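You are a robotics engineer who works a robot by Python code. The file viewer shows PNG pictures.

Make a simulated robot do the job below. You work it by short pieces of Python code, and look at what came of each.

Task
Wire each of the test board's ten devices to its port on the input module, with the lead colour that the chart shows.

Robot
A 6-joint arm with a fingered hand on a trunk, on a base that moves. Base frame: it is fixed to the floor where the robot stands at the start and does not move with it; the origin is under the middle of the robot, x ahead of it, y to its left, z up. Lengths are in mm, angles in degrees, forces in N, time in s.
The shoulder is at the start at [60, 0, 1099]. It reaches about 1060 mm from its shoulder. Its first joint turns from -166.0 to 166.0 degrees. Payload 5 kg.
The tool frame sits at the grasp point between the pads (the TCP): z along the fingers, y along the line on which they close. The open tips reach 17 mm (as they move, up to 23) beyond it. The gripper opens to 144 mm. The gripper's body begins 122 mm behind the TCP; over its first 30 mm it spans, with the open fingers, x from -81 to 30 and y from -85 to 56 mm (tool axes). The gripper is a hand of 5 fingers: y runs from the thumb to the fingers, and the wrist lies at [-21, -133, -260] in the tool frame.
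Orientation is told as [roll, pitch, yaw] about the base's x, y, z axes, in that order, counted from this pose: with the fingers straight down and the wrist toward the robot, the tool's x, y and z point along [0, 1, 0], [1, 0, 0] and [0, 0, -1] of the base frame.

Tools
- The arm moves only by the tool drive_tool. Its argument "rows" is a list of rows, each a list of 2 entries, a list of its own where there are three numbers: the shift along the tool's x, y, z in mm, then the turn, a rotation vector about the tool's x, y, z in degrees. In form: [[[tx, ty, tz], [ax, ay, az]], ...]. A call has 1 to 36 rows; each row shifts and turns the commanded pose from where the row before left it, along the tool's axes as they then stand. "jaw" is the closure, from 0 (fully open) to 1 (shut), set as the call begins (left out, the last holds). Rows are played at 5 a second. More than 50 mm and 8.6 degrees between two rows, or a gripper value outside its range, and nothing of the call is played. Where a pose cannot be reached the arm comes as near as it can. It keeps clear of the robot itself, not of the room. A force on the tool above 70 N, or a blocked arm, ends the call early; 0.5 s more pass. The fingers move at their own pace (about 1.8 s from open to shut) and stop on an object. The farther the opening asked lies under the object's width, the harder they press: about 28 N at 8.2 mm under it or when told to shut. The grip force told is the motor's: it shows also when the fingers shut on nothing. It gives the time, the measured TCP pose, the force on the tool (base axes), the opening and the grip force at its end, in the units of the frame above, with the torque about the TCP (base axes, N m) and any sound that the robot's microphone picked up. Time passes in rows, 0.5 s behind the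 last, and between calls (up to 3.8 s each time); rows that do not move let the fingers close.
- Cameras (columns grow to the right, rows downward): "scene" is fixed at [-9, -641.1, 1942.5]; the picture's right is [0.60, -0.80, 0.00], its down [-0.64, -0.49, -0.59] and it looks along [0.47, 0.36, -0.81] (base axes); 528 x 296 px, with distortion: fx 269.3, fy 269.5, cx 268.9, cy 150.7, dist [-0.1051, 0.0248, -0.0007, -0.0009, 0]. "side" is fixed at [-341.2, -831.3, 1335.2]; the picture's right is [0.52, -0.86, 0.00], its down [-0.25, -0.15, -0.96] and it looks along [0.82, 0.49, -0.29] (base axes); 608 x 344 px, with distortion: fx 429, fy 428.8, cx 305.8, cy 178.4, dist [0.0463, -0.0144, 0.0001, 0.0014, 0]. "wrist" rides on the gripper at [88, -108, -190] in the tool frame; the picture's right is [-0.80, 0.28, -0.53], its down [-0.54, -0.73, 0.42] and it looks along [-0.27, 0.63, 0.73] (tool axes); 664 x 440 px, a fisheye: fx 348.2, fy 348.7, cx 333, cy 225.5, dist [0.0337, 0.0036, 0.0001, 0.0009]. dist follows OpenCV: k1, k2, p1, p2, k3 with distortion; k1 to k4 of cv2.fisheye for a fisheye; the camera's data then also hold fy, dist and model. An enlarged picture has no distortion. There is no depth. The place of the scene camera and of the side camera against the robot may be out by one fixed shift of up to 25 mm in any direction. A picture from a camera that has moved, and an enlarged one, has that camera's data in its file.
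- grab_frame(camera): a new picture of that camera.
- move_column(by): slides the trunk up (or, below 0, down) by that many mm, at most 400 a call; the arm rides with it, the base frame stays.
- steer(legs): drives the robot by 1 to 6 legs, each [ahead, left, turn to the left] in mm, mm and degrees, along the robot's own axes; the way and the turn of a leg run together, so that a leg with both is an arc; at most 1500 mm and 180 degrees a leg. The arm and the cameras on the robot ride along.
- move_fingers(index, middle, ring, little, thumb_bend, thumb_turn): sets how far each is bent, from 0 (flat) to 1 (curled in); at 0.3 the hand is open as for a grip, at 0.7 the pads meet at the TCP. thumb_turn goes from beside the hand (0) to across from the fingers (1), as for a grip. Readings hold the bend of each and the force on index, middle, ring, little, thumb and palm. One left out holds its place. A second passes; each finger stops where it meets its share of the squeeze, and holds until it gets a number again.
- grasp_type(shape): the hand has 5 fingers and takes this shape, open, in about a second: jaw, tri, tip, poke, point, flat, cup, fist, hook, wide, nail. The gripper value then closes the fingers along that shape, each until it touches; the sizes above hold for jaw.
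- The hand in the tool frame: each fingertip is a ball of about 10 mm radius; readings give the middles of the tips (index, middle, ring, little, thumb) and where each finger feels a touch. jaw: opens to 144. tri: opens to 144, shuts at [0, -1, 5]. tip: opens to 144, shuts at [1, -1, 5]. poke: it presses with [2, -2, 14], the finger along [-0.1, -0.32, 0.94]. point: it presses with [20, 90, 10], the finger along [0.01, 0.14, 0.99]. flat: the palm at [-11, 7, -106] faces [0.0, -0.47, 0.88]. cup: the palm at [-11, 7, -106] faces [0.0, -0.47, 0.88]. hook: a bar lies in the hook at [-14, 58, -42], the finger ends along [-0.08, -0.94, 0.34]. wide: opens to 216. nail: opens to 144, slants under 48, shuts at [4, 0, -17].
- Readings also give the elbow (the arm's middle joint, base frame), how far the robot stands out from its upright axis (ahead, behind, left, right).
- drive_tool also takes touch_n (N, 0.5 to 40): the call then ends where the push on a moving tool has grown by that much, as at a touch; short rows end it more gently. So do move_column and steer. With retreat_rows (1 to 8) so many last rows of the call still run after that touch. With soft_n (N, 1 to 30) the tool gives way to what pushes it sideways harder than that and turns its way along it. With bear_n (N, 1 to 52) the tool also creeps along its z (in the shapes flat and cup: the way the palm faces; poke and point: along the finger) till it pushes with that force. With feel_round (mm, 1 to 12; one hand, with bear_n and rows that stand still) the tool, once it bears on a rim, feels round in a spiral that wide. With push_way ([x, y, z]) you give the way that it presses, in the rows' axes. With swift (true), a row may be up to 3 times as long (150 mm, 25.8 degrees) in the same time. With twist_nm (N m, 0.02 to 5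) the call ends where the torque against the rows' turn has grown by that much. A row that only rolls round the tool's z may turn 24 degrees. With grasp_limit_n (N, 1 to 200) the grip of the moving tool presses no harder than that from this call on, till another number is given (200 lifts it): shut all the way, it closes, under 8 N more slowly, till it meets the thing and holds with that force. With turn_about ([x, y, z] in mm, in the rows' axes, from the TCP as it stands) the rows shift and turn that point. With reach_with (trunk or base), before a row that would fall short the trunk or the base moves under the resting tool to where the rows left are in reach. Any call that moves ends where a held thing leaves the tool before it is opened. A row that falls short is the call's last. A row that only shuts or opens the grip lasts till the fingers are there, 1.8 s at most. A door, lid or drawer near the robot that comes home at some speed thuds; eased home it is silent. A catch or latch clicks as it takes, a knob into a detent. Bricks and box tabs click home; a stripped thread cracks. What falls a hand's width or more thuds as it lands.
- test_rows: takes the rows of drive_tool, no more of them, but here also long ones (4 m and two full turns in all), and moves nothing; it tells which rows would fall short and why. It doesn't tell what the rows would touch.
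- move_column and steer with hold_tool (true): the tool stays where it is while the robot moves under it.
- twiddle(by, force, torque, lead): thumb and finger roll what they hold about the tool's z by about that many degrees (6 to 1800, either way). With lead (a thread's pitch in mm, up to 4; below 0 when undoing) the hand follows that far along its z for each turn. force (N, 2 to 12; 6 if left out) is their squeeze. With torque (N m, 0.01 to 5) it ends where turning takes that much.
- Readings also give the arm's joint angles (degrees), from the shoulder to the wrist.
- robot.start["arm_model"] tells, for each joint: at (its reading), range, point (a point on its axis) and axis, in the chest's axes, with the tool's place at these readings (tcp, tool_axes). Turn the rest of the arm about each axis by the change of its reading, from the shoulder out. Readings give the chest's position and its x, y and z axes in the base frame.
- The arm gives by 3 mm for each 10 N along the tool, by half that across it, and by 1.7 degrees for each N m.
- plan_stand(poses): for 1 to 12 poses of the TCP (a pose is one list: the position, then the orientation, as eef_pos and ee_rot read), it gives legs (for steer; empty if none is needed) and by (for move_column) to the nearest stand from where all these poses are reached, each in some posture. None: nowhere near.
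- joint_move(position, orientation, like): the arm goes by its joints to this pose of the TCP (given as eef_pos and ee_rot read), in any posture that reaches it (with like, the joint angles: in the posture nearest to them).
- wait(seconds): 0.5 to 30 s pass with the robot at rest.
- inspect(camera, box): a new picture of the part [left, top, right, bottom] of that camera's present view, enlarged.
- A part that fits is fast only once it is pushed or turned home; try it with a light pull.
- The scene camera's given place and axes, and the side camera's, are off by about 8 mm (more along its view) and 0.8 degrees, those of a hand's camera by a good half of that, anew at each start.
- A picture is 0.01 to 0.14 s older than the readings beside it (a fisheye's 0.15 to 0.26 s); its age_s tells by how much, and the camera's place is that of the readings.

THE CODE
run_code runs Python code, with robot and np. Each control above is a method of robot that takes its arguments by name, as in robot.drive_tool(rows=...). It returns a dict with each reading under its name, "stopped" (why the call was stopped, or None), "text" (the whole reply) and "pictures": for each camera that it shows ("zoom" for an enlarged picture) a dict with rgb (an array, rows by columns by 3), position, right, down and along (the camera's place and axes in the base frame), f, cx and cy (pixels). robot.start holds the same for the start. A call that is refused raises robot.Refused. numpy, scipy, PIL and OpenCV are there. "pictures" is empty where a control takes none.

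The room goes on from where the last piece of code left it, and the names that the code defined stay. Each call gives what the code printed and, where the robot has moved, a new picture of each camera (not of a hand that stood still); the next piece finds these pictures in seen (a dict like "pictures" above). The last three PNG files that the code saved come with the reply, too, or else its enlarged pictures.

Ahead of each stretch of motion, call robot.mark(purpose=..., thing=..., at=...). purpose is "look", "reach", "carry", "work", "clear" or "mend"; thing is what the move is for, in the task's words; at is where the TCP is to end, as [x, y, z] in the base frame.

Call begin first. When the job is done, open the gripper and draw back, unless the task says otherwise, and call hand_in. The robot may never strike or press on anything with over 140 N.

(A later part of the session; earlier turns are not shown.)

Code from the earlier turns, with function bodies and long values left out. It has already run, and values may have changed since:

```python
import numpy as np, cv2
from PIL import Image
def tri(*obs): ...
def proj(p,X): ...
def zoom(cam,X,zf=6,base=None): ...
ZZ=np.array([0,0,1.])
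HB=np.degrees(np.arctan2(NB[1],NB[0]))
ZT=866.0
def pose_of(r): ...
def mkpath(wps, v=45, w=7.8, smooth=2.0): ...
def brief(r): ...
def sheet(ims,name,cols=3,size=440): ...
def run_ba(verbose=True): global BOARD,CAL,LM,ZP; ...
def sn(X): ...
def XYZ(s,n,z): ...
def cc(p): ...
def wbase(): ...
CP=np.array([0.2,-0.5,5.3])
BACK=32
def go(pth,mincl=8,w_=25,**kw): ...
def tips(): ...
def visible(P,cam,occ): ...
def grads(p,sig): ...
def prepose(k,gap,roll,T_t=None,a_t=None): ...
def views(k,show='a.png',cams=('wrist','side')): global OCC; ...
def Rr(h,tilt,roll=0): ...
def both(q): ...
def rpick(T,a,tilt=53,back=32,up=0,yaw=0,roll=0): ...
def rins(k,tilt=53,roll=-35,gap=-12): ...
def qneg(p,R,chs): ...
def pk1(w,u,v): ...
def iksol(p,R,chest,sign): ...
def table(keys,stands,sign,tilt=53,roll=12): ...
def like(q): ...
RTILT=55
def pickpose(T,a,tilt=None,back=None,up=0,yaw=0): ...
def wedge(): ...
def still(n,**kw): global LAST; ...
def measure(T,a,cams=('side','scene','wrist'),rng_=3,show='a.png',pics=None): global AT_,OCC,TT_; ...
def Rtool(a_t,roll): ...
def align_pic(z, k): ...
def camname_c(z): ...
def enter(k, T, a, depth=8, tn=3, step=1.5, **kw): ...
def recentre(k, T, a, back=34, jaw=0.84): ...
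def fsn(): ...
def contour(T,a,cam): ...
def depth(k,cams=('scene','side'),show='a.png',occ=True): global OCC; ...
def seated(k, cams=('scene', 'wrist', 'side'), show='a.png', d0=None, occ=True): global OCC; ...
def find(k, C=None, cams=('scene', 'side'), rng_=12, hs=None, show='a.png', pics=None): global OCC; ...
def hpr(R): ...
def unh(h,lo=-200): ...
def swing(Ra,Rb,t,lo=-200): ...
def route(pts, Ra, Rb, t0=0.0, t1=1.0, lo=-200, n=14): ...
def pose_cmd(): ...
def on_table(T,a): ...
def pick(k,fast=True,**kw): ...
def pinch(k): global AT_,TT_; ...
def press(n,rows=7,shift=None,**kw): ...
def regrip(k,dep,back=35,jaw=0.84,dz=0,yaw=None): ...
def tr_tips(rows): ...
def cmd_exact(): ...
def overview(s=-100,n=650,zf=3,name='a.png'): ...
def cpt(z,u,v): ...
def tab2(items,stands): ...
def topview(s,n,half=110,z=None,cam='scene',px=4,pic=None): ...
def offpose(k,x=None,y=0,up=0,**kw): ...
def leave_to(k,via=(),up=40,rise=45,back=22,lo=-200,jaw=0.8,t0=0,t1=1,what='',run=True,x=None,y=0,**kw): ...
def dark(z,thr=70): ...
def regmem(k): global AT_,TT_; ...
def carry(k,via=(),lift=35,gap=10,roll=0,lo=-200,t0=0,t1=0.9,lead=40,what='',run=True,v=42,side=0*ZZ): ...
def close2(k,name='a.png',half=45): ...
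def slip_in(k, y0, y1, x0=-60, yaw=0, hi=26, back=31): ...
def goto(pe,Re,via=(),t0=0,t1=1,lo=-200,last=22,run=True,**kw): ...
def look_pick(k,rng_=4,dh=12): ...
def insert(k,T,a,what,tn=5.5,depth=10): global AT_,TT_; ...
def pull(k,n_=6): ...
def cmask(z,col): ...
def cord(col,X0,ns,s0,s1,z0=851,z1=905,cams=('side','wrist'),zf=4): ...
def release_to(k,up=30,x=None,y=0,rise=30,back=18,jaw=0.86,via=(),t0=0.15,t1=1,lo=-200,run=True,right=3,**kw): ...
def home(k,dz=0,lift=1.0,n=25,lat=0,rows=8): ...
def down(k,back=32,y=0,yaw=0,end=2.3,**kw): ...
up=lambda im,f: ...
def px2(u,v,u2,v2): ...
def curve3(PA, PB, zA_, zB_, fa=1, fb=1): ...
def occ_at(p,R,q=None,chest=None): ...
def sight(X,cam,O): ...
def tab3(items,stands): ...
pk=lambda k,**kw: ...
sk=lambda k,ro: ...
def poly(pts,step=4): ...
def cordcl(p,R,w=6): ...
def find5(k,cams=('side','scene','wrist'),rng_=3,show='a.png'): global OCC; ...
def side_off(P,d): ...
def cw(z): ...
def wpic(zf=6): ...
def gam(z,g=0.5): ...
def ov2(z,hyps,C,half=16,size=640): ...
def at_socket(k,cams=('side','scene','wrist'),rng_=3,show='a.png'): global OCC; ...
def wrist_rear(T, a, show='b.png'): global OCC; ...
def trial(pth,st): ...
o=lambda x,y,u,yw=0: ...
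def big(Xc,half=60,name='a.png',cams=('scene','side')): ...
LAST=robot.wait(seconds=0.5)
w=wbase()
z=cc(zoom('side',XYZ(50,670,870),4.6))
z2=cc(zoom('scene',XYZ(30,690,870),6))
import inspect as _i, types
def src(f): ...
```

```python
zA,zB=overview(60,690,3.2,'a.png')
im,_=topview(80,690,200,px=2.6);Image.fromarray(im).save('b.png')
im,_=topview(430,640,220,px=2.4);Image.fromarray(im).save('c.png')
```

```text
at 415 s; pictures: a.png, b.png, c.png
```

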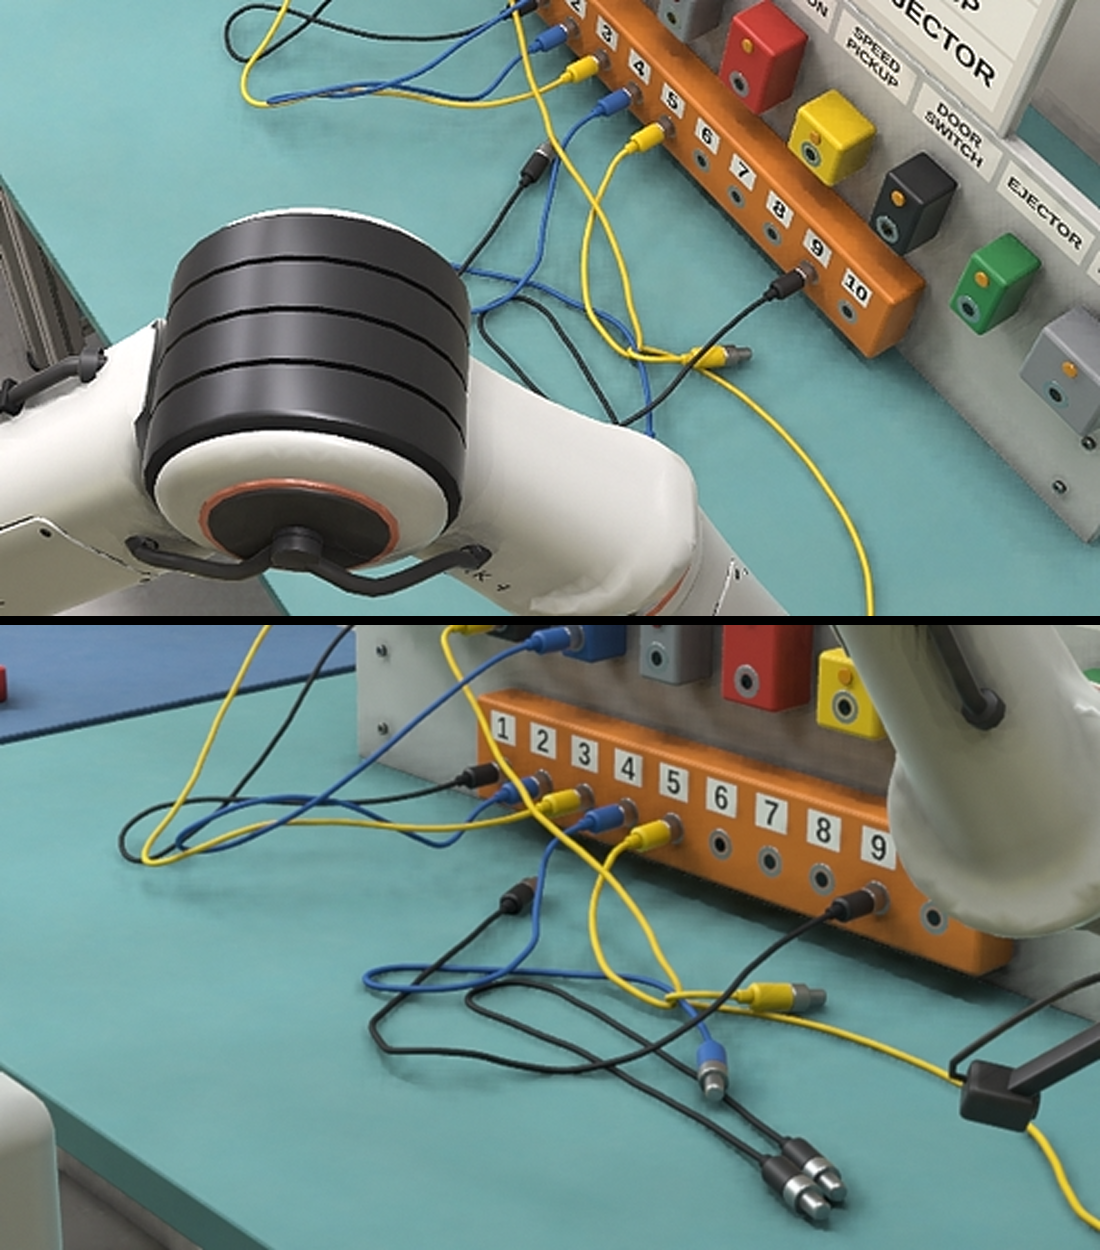

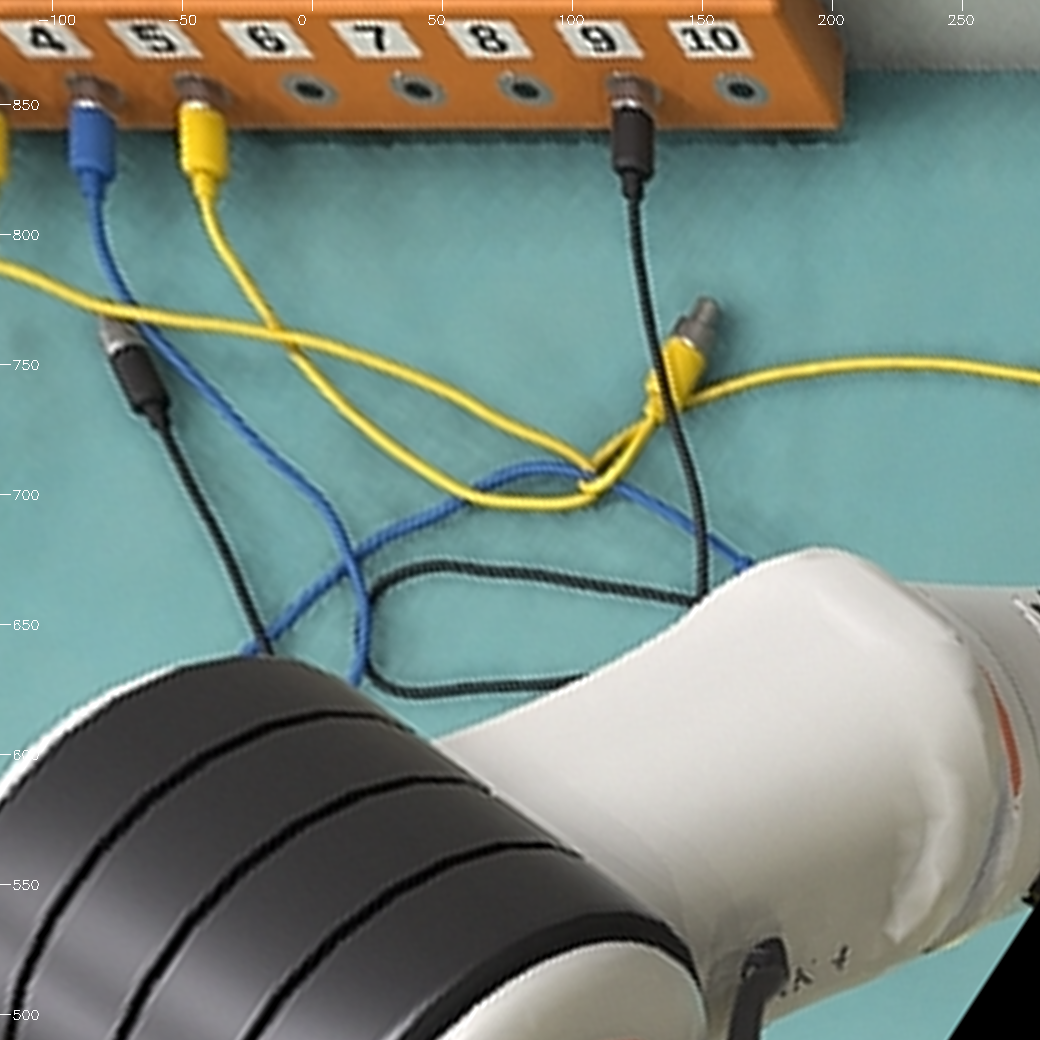

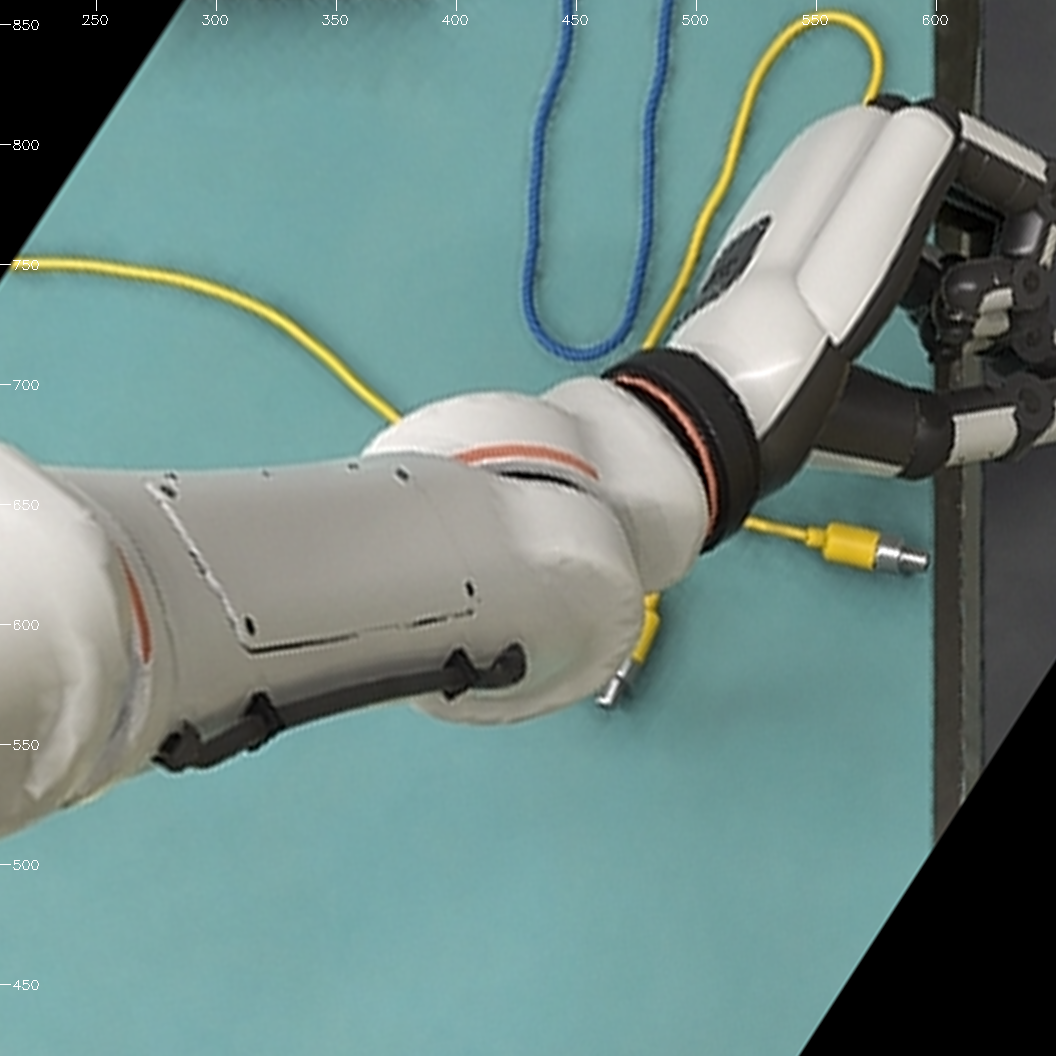

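```python
cr=big(XYZ(105,695,862),55,'a.png')
cr2=big(XYZ(-20,620,862),90,'b.png')
```

```text
at 418 s; pictures: a.png, b.png
```

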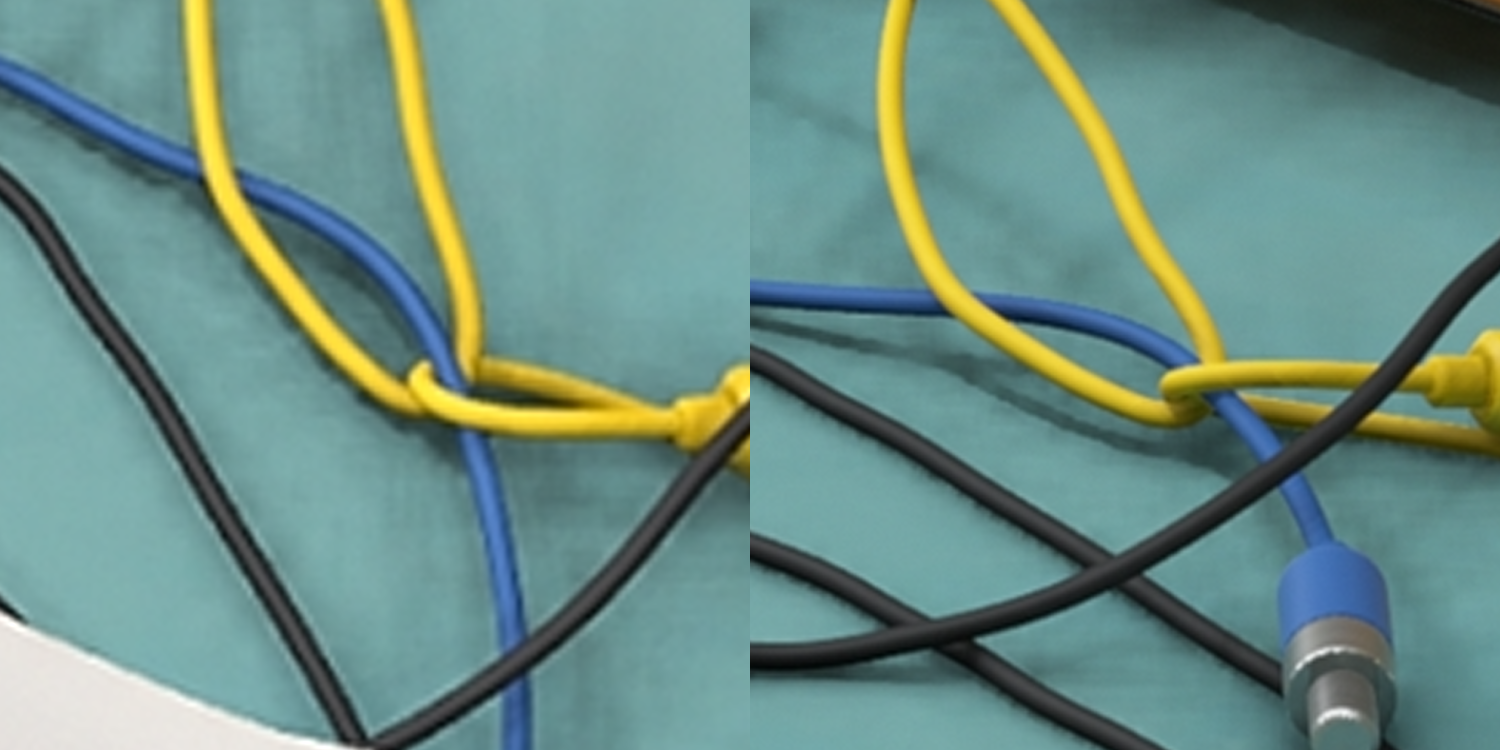

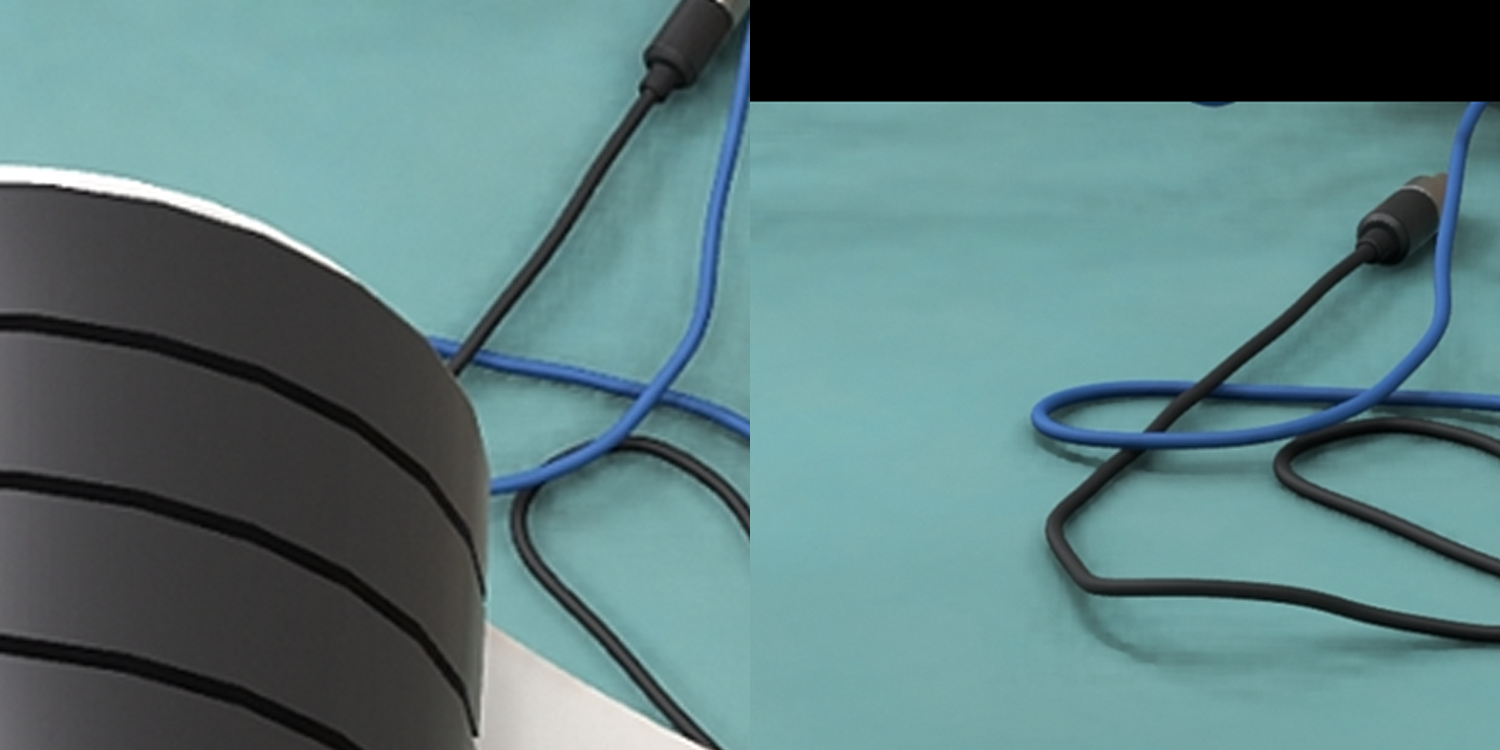

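```python
ims=[]
ims+=find('KAb',C=XYZ(-66,725,ZP),hs=range(0,50,8),show=None)
ims+=find('YXa',C=XYZ(135,730,ZP),hs=range(-70,-10,8),rng_=20,show=None)
ims+=find('BMb',C=XYZ(160,630,ZP),cams=('side',),hs=range(-160,-100,8),rng_=20,show=None)
sheet(ims,'b.png',3,420)
find5('YXa',cams=('side','scene'),rng_=8)
```

```text
KAb tip [-78.3 772.3 857.4] heading 25.3 score 0.48
  YXa tip [154.6 774.1 857.4] heading -26.9 score 0.60
  BMb tip [200.5 629.7 857.4] heading -98.0 score 0.36
  YXa [154.  773.1 856. ] heading -24.5 pitch -5.4 [0.64, 0.71] body [140.8 744.1 859.1]
at 426 s; pictures: b.png, a.png
```

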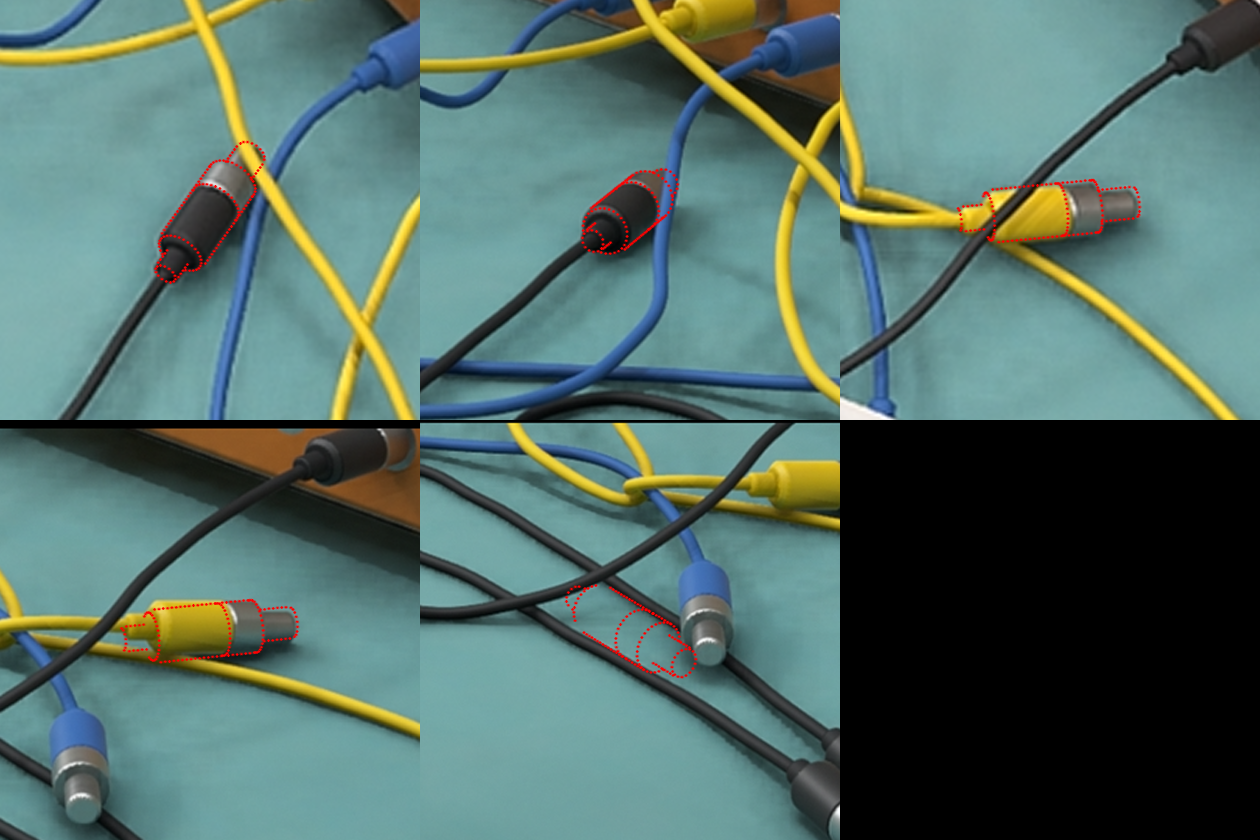

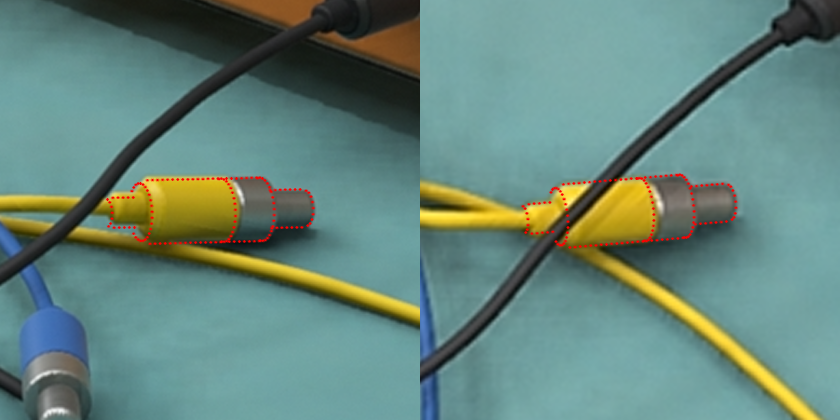

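```python
find('BMb',C=XYZ(192,660,ZP),cams=('side',),hs=range(-150,-105,6),rng_=15,show='b.png')
zs=cc(zoom('side',XYZ(20,590,860),5));print(zs['rgb'].shape)
im=cv2.resize(zs['rgb'],None,fx=2,fy=2,interpolation=cv2.INTER_CUBIC)
for s_ in range(-100,201,50):
    for n_ in range(500,701,50):
        u,v=proj(zs,XYZ(s_,n_,852)[None])[0]*2
        cv2.circle(im,(int(u),int(v)),2,(255,0,0),-1);cv2.putText(im,'%d,%d'%(s_,n_),(int(u)+3,int(v)-3),0,0.4,(255,255,255),1)
Image.fromarray(im).save('a.png')
print(CP,BACK,RTILT)
```

```text
BMb tip [192.6 647.9 857.4] heading -133.7 score 0.48
(346, 608, 3)
[ 0.2 -0.5  5.3] 32 55
at 429 s; pictures: b.png, a.png
```

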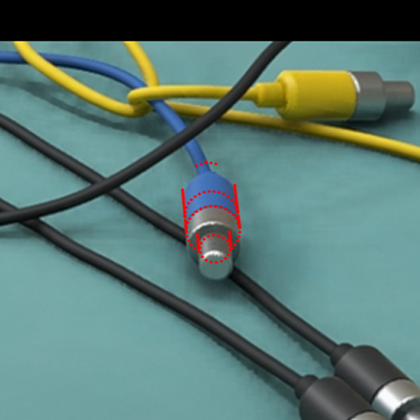

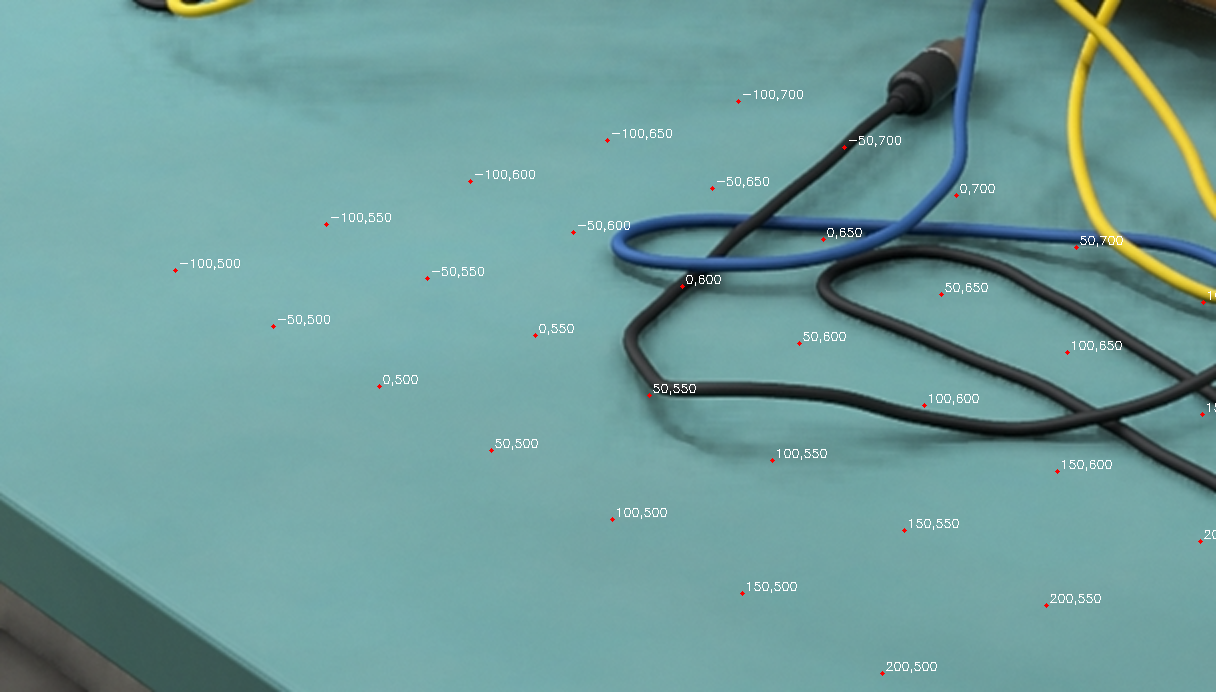

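```python
def cpose(s,n,z,h,tilt=40,roll=1.5):
    R=Rr(HB+h,tilt,roll);return XYZ(s,n,z)-R@CP,R
pe,Re=cpose(40,555,900,58,40)
pth=goto(pe,Re,via=[XYZ(560,650,975),XYZ(200,570,975)],t0=0.05,t1=0.95,run=False)
print(len(pth))
items=[('Q0',cpose(40,555,862,58,40),XYZ(40,555,862)),('Qup',cpose(70,610,1130,70,20),XYZ(20,610,900)),('Ql',cpose(-10,550,1060,95,30),XYZ(-50,530,860)),('Qe',cpose(130,468,872,100,40),XYZ(-60,520,860))]
tab3(items,[(151,72,1176)])
print(Rr(HB,40,0)@np.eye(3), hpr(Re))
```

```text
rows 24 ik True q end [  11.3   33.7  116.4 -108.   -84.6   -1.4] limit margin 14 (J3) min|J5| 39 max step 15 clear 81 table #12
25
(151, 72, 1176) Q0[115|-108 -81 -5] c43 v22/166 Qup[84|-104 -131 57] c93 v86/189 Ql[93|-111 -125 30] c111 v61/132 Qe[107|-134 -100 -12] c53 v-32/124
[[-0.7  0.3  0.6]
 [ 0.3  0.9 -0.2]
 [-0.6  0.  -0.8]] (np.float64(58.0), np.float64(39.99999999999999), np.float64(1.5))
at 429 s; pictures: none, as the robot has not moved
```

```python
robot.mark(purpose='mend',thing='black lead (speed pickup, port 9): free it from the blue coil',at=cpose(40,555,862,58,40)[0].round().tolist())
go(pth,w_=14,jaw=0.8)
wb=wbase();X=XYZ(40,555,862)
zw=cc(zoom('wrist',X,2.5,wb));zs=cc(zoom('side',X,6));zc=cc(zoom('scene',X,6))
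def mk(z,pts,f=1):
    im=cv2.resize(z['rgb'],None,fx=f,fy=f,interpolation=cv2.INTER_CUBIC)
    for P in pts:
        u,v=(proj(z,np.array(P)[None])[0]+0.5)*f-0.5;cv2.circle(im,(int(round(u)),int(round(v))),3,(255,0,0),1)
    return im
for z,nm in ((zw,'a.png'),(zs,'b.png'),(zc,'c.png')): Image.fromarray(mk(z,[X],1.6)).save(nm)
```

```text
rows 24 ik True q end [  11.3   33.7  116.4 -108.   -84.6   -1.4] limit margin 14 (J3) min|J5| 39 max step 15 clear 81 table #12
t 434.9 stopped None | sn [ 38.8 556.8 904.9] rpy [-39.8, -1.3, 127.7] | F [-1.2, -0.1, -0.1] M [-0.02, 0.01, 0.0] | w 29.2 grip 0.0 ff [0.0, 0.0, 0.1, 0.1, 0.1, 0.1] | q [  10.9   33.7  116.1 -107.8  -84.2   -1. ]
   err [-3.8  3.9  0.7] 0.6
at 435 s; pictures: scene, wrist, side, a.png, b.png, c.png
```

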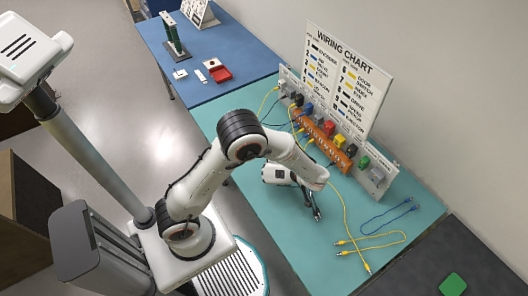

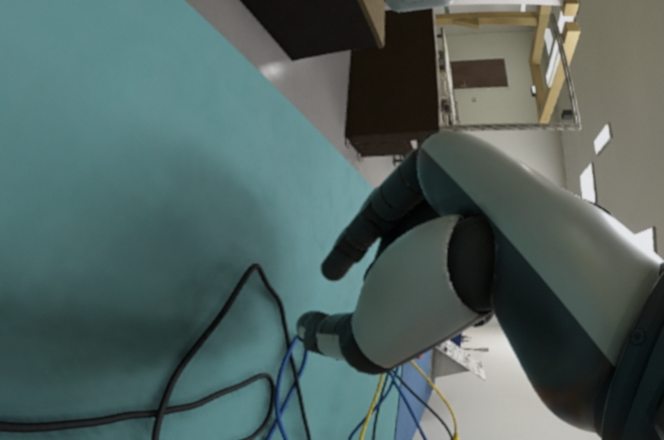

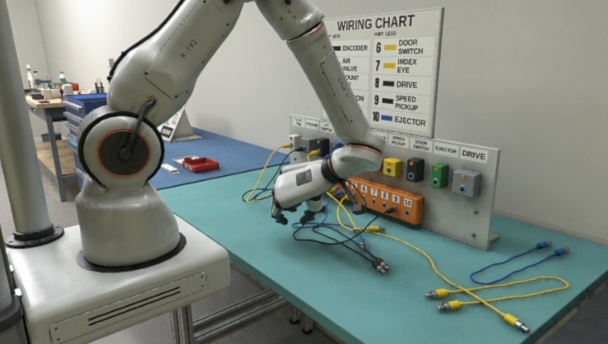

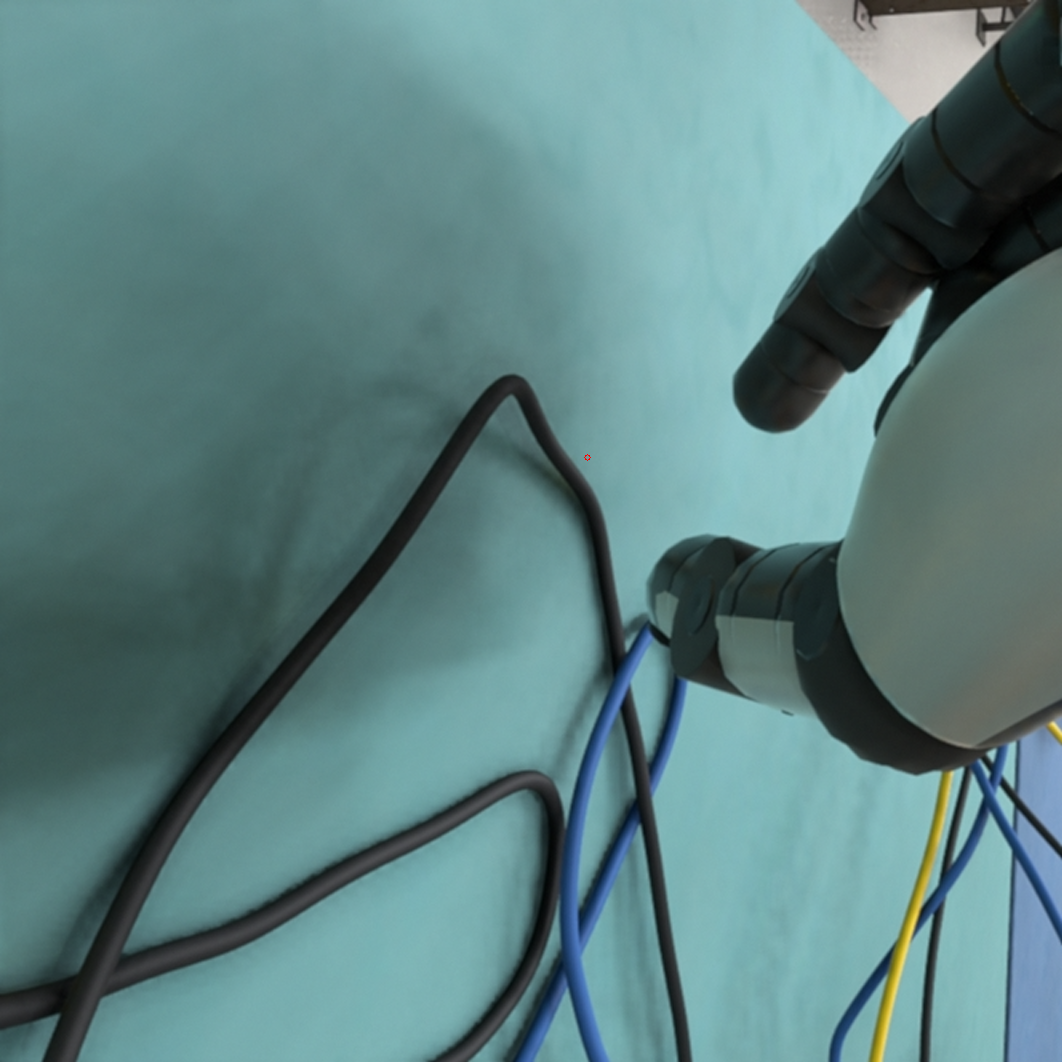

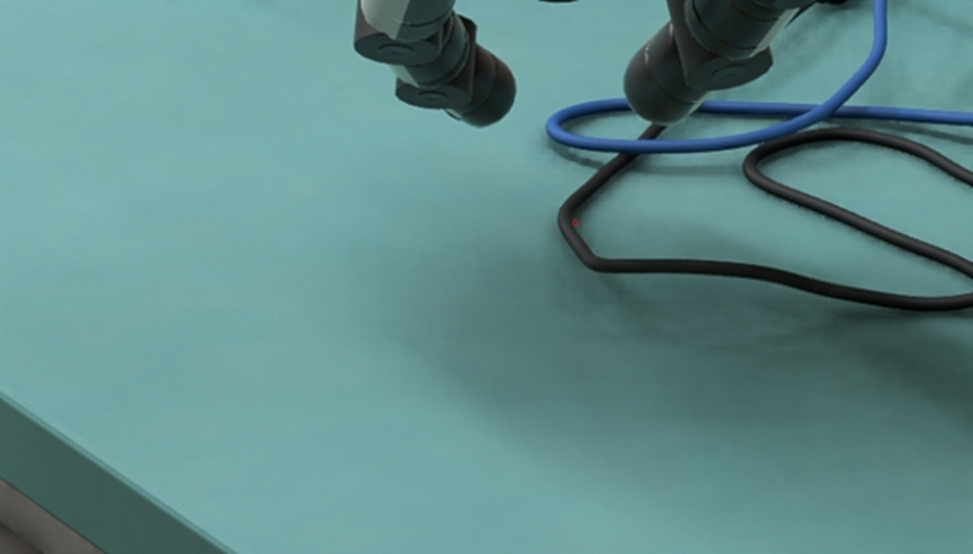

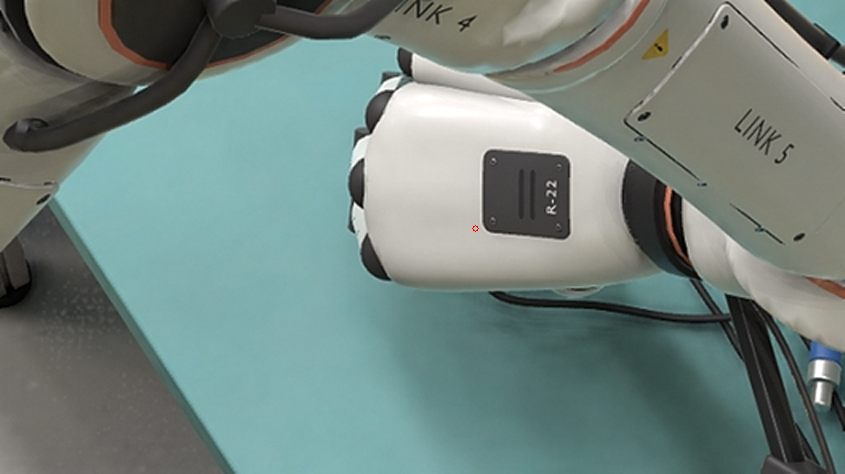

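```python
PA=[(612,620),(598,530),(585,492),(565,462),(540,425),(514,385),(480,420),(440,475),(390,545)]
PB=[(650,135),(620,162),(590,188),(570,208),(566,222),(578,245),(594,265),(640,266),(700,267),(760,273),(820,289)]
curve3(PA,PB,cw(zoom('wrist',X,2.5,wb)),zs,1.6,1.6)
for a_,b_ in (((514,385),(594,265)),((590,500),(566,215)),((620,680),(632,147))):
    Xx,e=tri((cw(zoom('wrist',X,2.5,wb)),a_[0]/1.6,a_[1]/1.6),(zs,b_[0]/1.6,b_[1]/1.6));print(sn(Xx),e)
```

```text
[ 10. 593. 858.] 0.0 | [ 21. 572. 858.] 0.0 | [ 26. 563. 856.] 0.0 | [ 37. 557. 857.] 0.0 | [ 52. 549. 859.] 0.0 | [ 70. 542. 864.] 0.0 | [ 83. 549. 865.] 0.0 | [ 92. 559. 865.] 0.1 | [100. 571. 863.] 0.1 | 
[ 66.4 541.5 861.8] [0.6, 0.6]
[ 22.4 565.2 855.3] [0.4, 0.4]
[ -4.1 609.5 854.2] [0.0, 0.0]
at 435 s; pictures: 948_zoom.png, 949_zoom.png, 950_zoom.png
```

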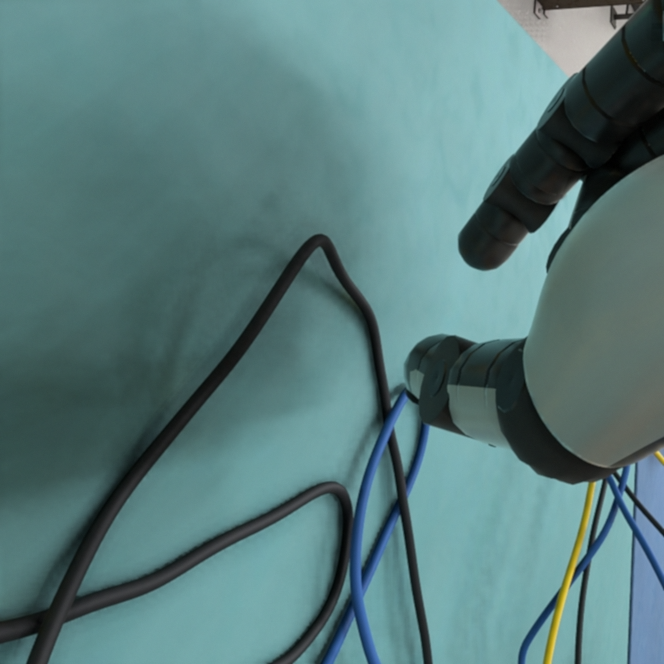

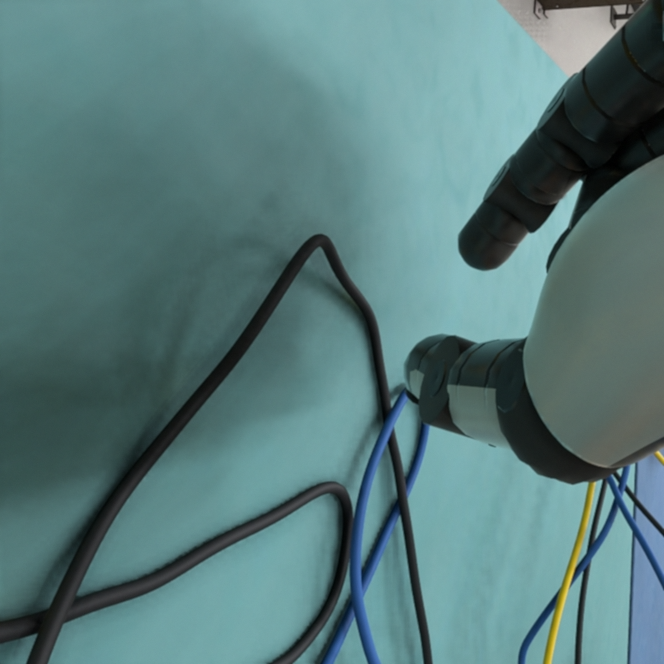

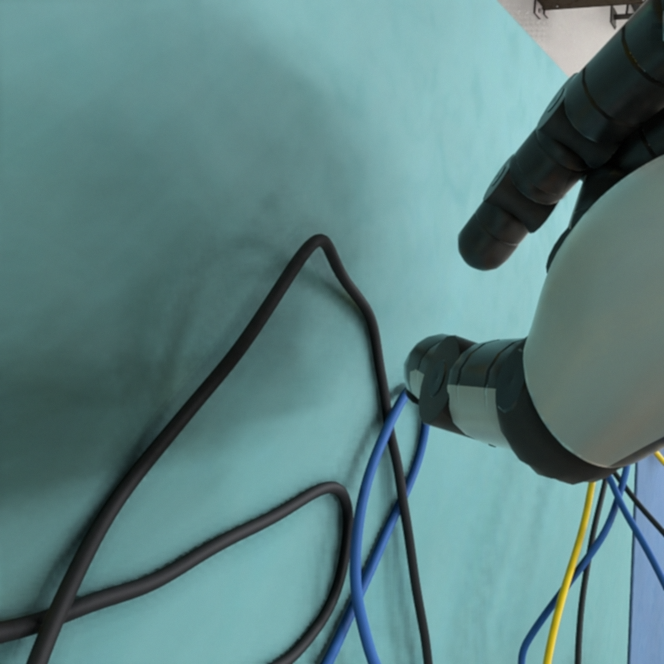

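```python
p,R=pose_cmd();o_=lambda u:cpose(57,546.5,ZT+9.3+u,62,40)
go(mkpath([(p,R),o_(16)+(12,),o_(6)+(6,),o_(2.3)+(3,)],45,8,1),touch_n=5,jaw=0.84);tips()
p,R=pose_of(LAST);still(6,jaw=1.0,grasp_limit_n=14,bear_n=4,push_way=(R.T@-ZZ).round(4).tolist());tips()
print(LAST['finger forces'],LAST['width'],LAST.get('touch'))
wb=wbase();X=XYZ(57,546,862);sheet([zoom('wrist',X,4,wb)['rgb'],zoom('side',X,6)['rgb']],'a.png',2,640)
```

```text
rows 7 ik True q end [  12.9   39.7  113.5 -111.6  -84.3   -5.9] limit margin 31 (J3) min|J5| 84 max step 1 clear 42 table #12
t 437.7 stopped stopped in row 7: the force on the tool changed by as much as was asked; the commanded pose now lies on the row's line, as far along as the tool got | sn [ 60.3 543.2 866.5] rpy [-40.1, -1.1, 132.4] | F [-1.0, 0.0, 2.0] M [-0.04, -0.06, 0.01] | w 22.5 grip 0.1 ff [0.1, 0.0, 0.1, 0.0, 2.8, 0.0] | q [  13.1   39.3  113.8 -111.8  -84.2   -6.3]
   err [ 0.7 -1.4  0.8] 0.44
   touch [None, None, None, None, [4.7, -27.1, 18.3]]
   tips [ 0.8 21.5  6. ] [ -1.  -22.5   4.3] height [11.9 13.6]
t 440.2 stopped None | sn [ 59.4 543.3 868.6] rpy [-40.5, -1.5, 132.5] | F [1.4, 1.8, 6.3] M [0.17, 0.01, -0.02] | w 0.0 grip 13.6 ff [6.8, 0.0, 0.1, 0.1, 0.1, 0.0] | q [  13.1   39.4  113.5 -111.5  -85.    -5.9]
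   touch [[7.8, 12.4, 16.7], None, None, None, None]
   tips [4.5 8.2 6.8] [ 1.5 -8.2  4.8] height [10.9 13.9]
[6.8, 0.0, 0.1, 0.1, 0.1, 0.0] 0.0 [[7.8, 12.4, 16.7], None, None, None, None]
at 440 s; pictures: scene, wrist, side, a.png
```

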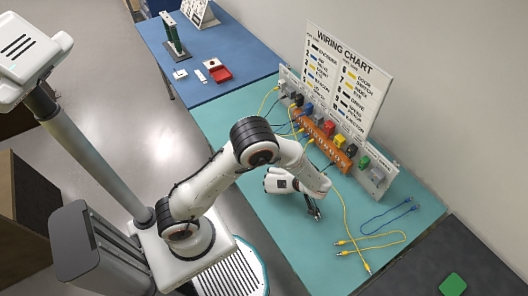

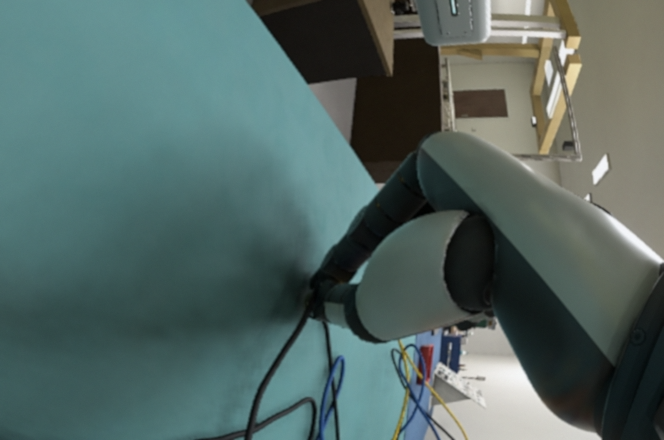

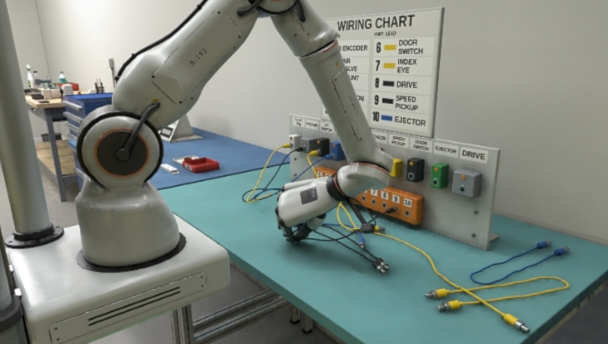

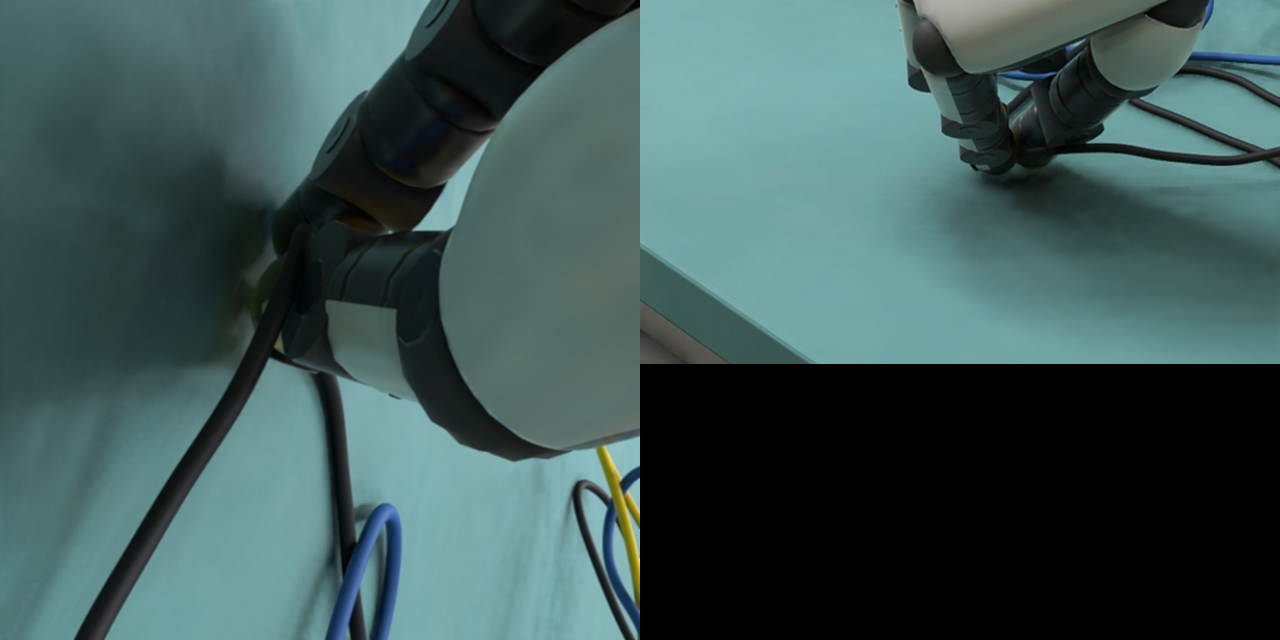

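```python
p,R=pose_cmd()
go(mkpath([(p,R),(p+[0,0,12],R,8),cpose(55,552,935,62,40)+(22,)],45,8,2),w_=12);tips();print(fsn())
wb=wbase();X=XYZ(40,580,900);sheet([zoom('wrist',X,2.5,wb)['rgb'],zoom('side',X,4)['rgb']],'a.png',2,700)
```

```text
rows 7 ik True q end [  12.5   30.5  114.4 -110.   -91.9    3.2] limit margin 33 (J3) min|J5| 85 max step 3 clear 42 table #12
t 442.1 stopped None | sn [ 56.3 551.8 940.2] rpy [-39.7, -1.6, 132.4] | F [0.1, -0.3, -0.6] M [-0.03, 0.03, 0.04] | w 0.0 grip 6.1 ff [0.0, 0.0, 0.1, 0.0, 0.0, 0.1] | q [  12.3   30.4  113.9 -110.   -92.4    4.1]
   err [-1.4  1.6  1. ] 0.36
   tips [2.6 6.8 6.2] [ 0.1 -9.1  5.1] height [84.1 86.1]
[ 0.2  0.2 -0.6]
at 442 s; pictures: scene, wrist, side, a.png
```

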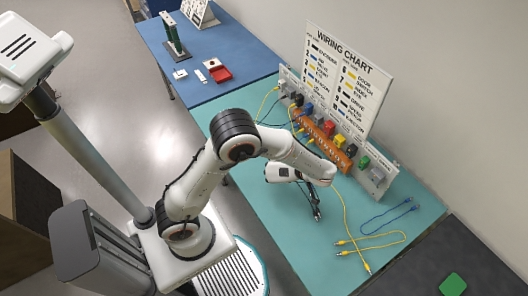

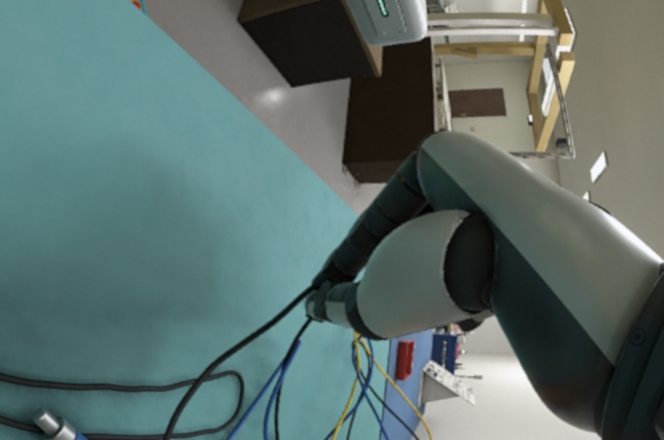

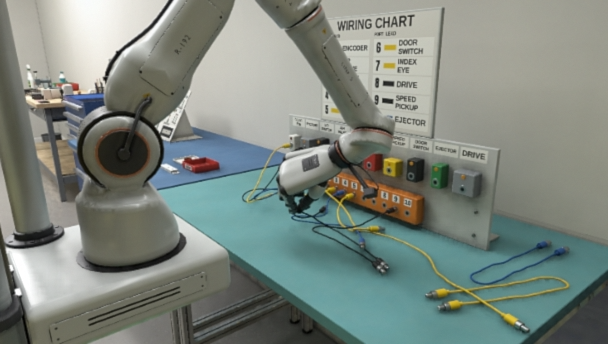

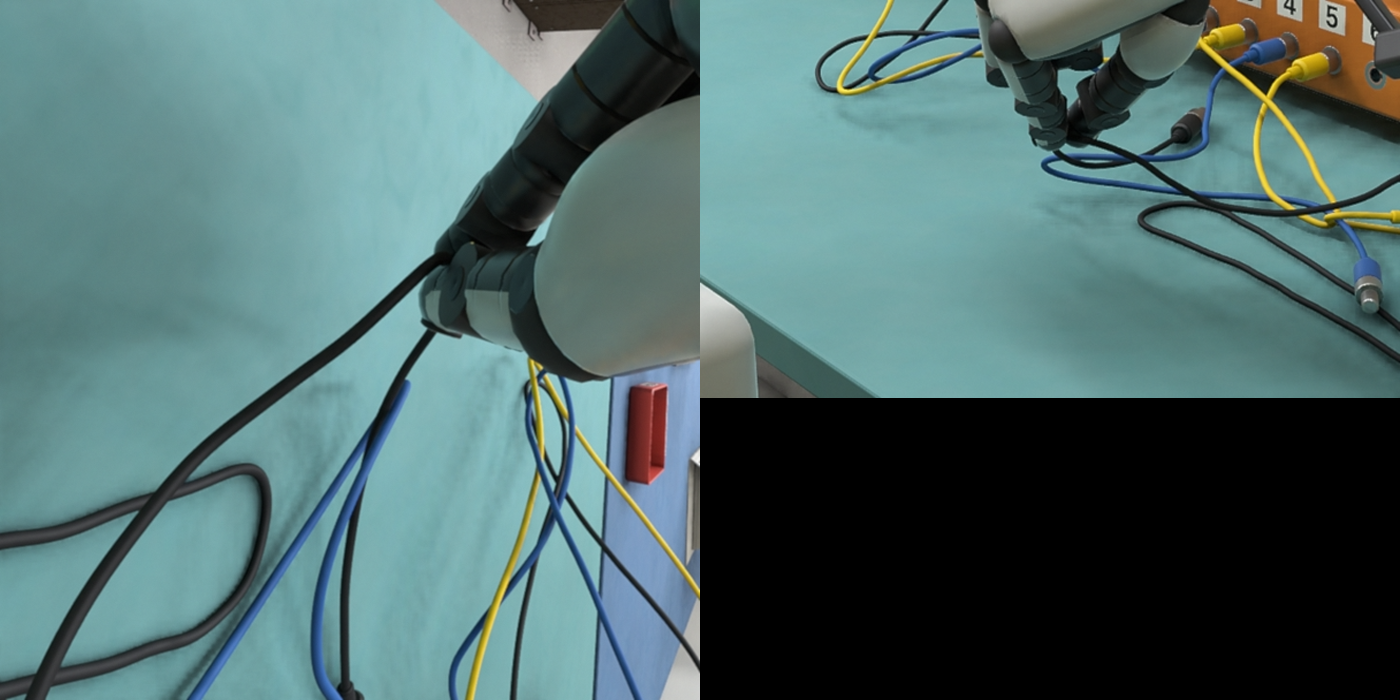

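```python
p,R=pose_cmd()
go(mkpath([(p,R),cpose(66,560,1075,62,40)+(24,)],45,8,2),w_=12);print(fsn())
wb=wbase();X=XYZ(20,630,930);sheet([zoom('wrist',X,2,wb)['rgb'],zoom('side',X,3)['rgb'],zoom('scene',XYZ(0,660,880),4)['rgb']],'a.png',2,700)
```

```text
rows 8 ik True q end [  13.5   16.8  110.2 -103.4 -110.7   23.2] limit margin 33 (J3) min|J5| 92 max step 3 clear 117 table #12
t 445.0 stopped None | sn [  68.1  558.4 1079.2] rpy [-39.8, -1.4, 132.1] | F [3.0, -2.2, -1.9] M [-0.03, -0.04, 0.02] | w 0.0 grip 13.8 ff [0.1, 0.0, 0.2, 0.1, 0.0, 0.0] | q [  13.4   16.5  110.2 -103.5 -110.5   23.4]
   err [-0.6  0.3 -0. ] 0.26
[ 1.1  3.6 -1.9]
at 445 s; pictures: scene, wrist, side, a.png
```

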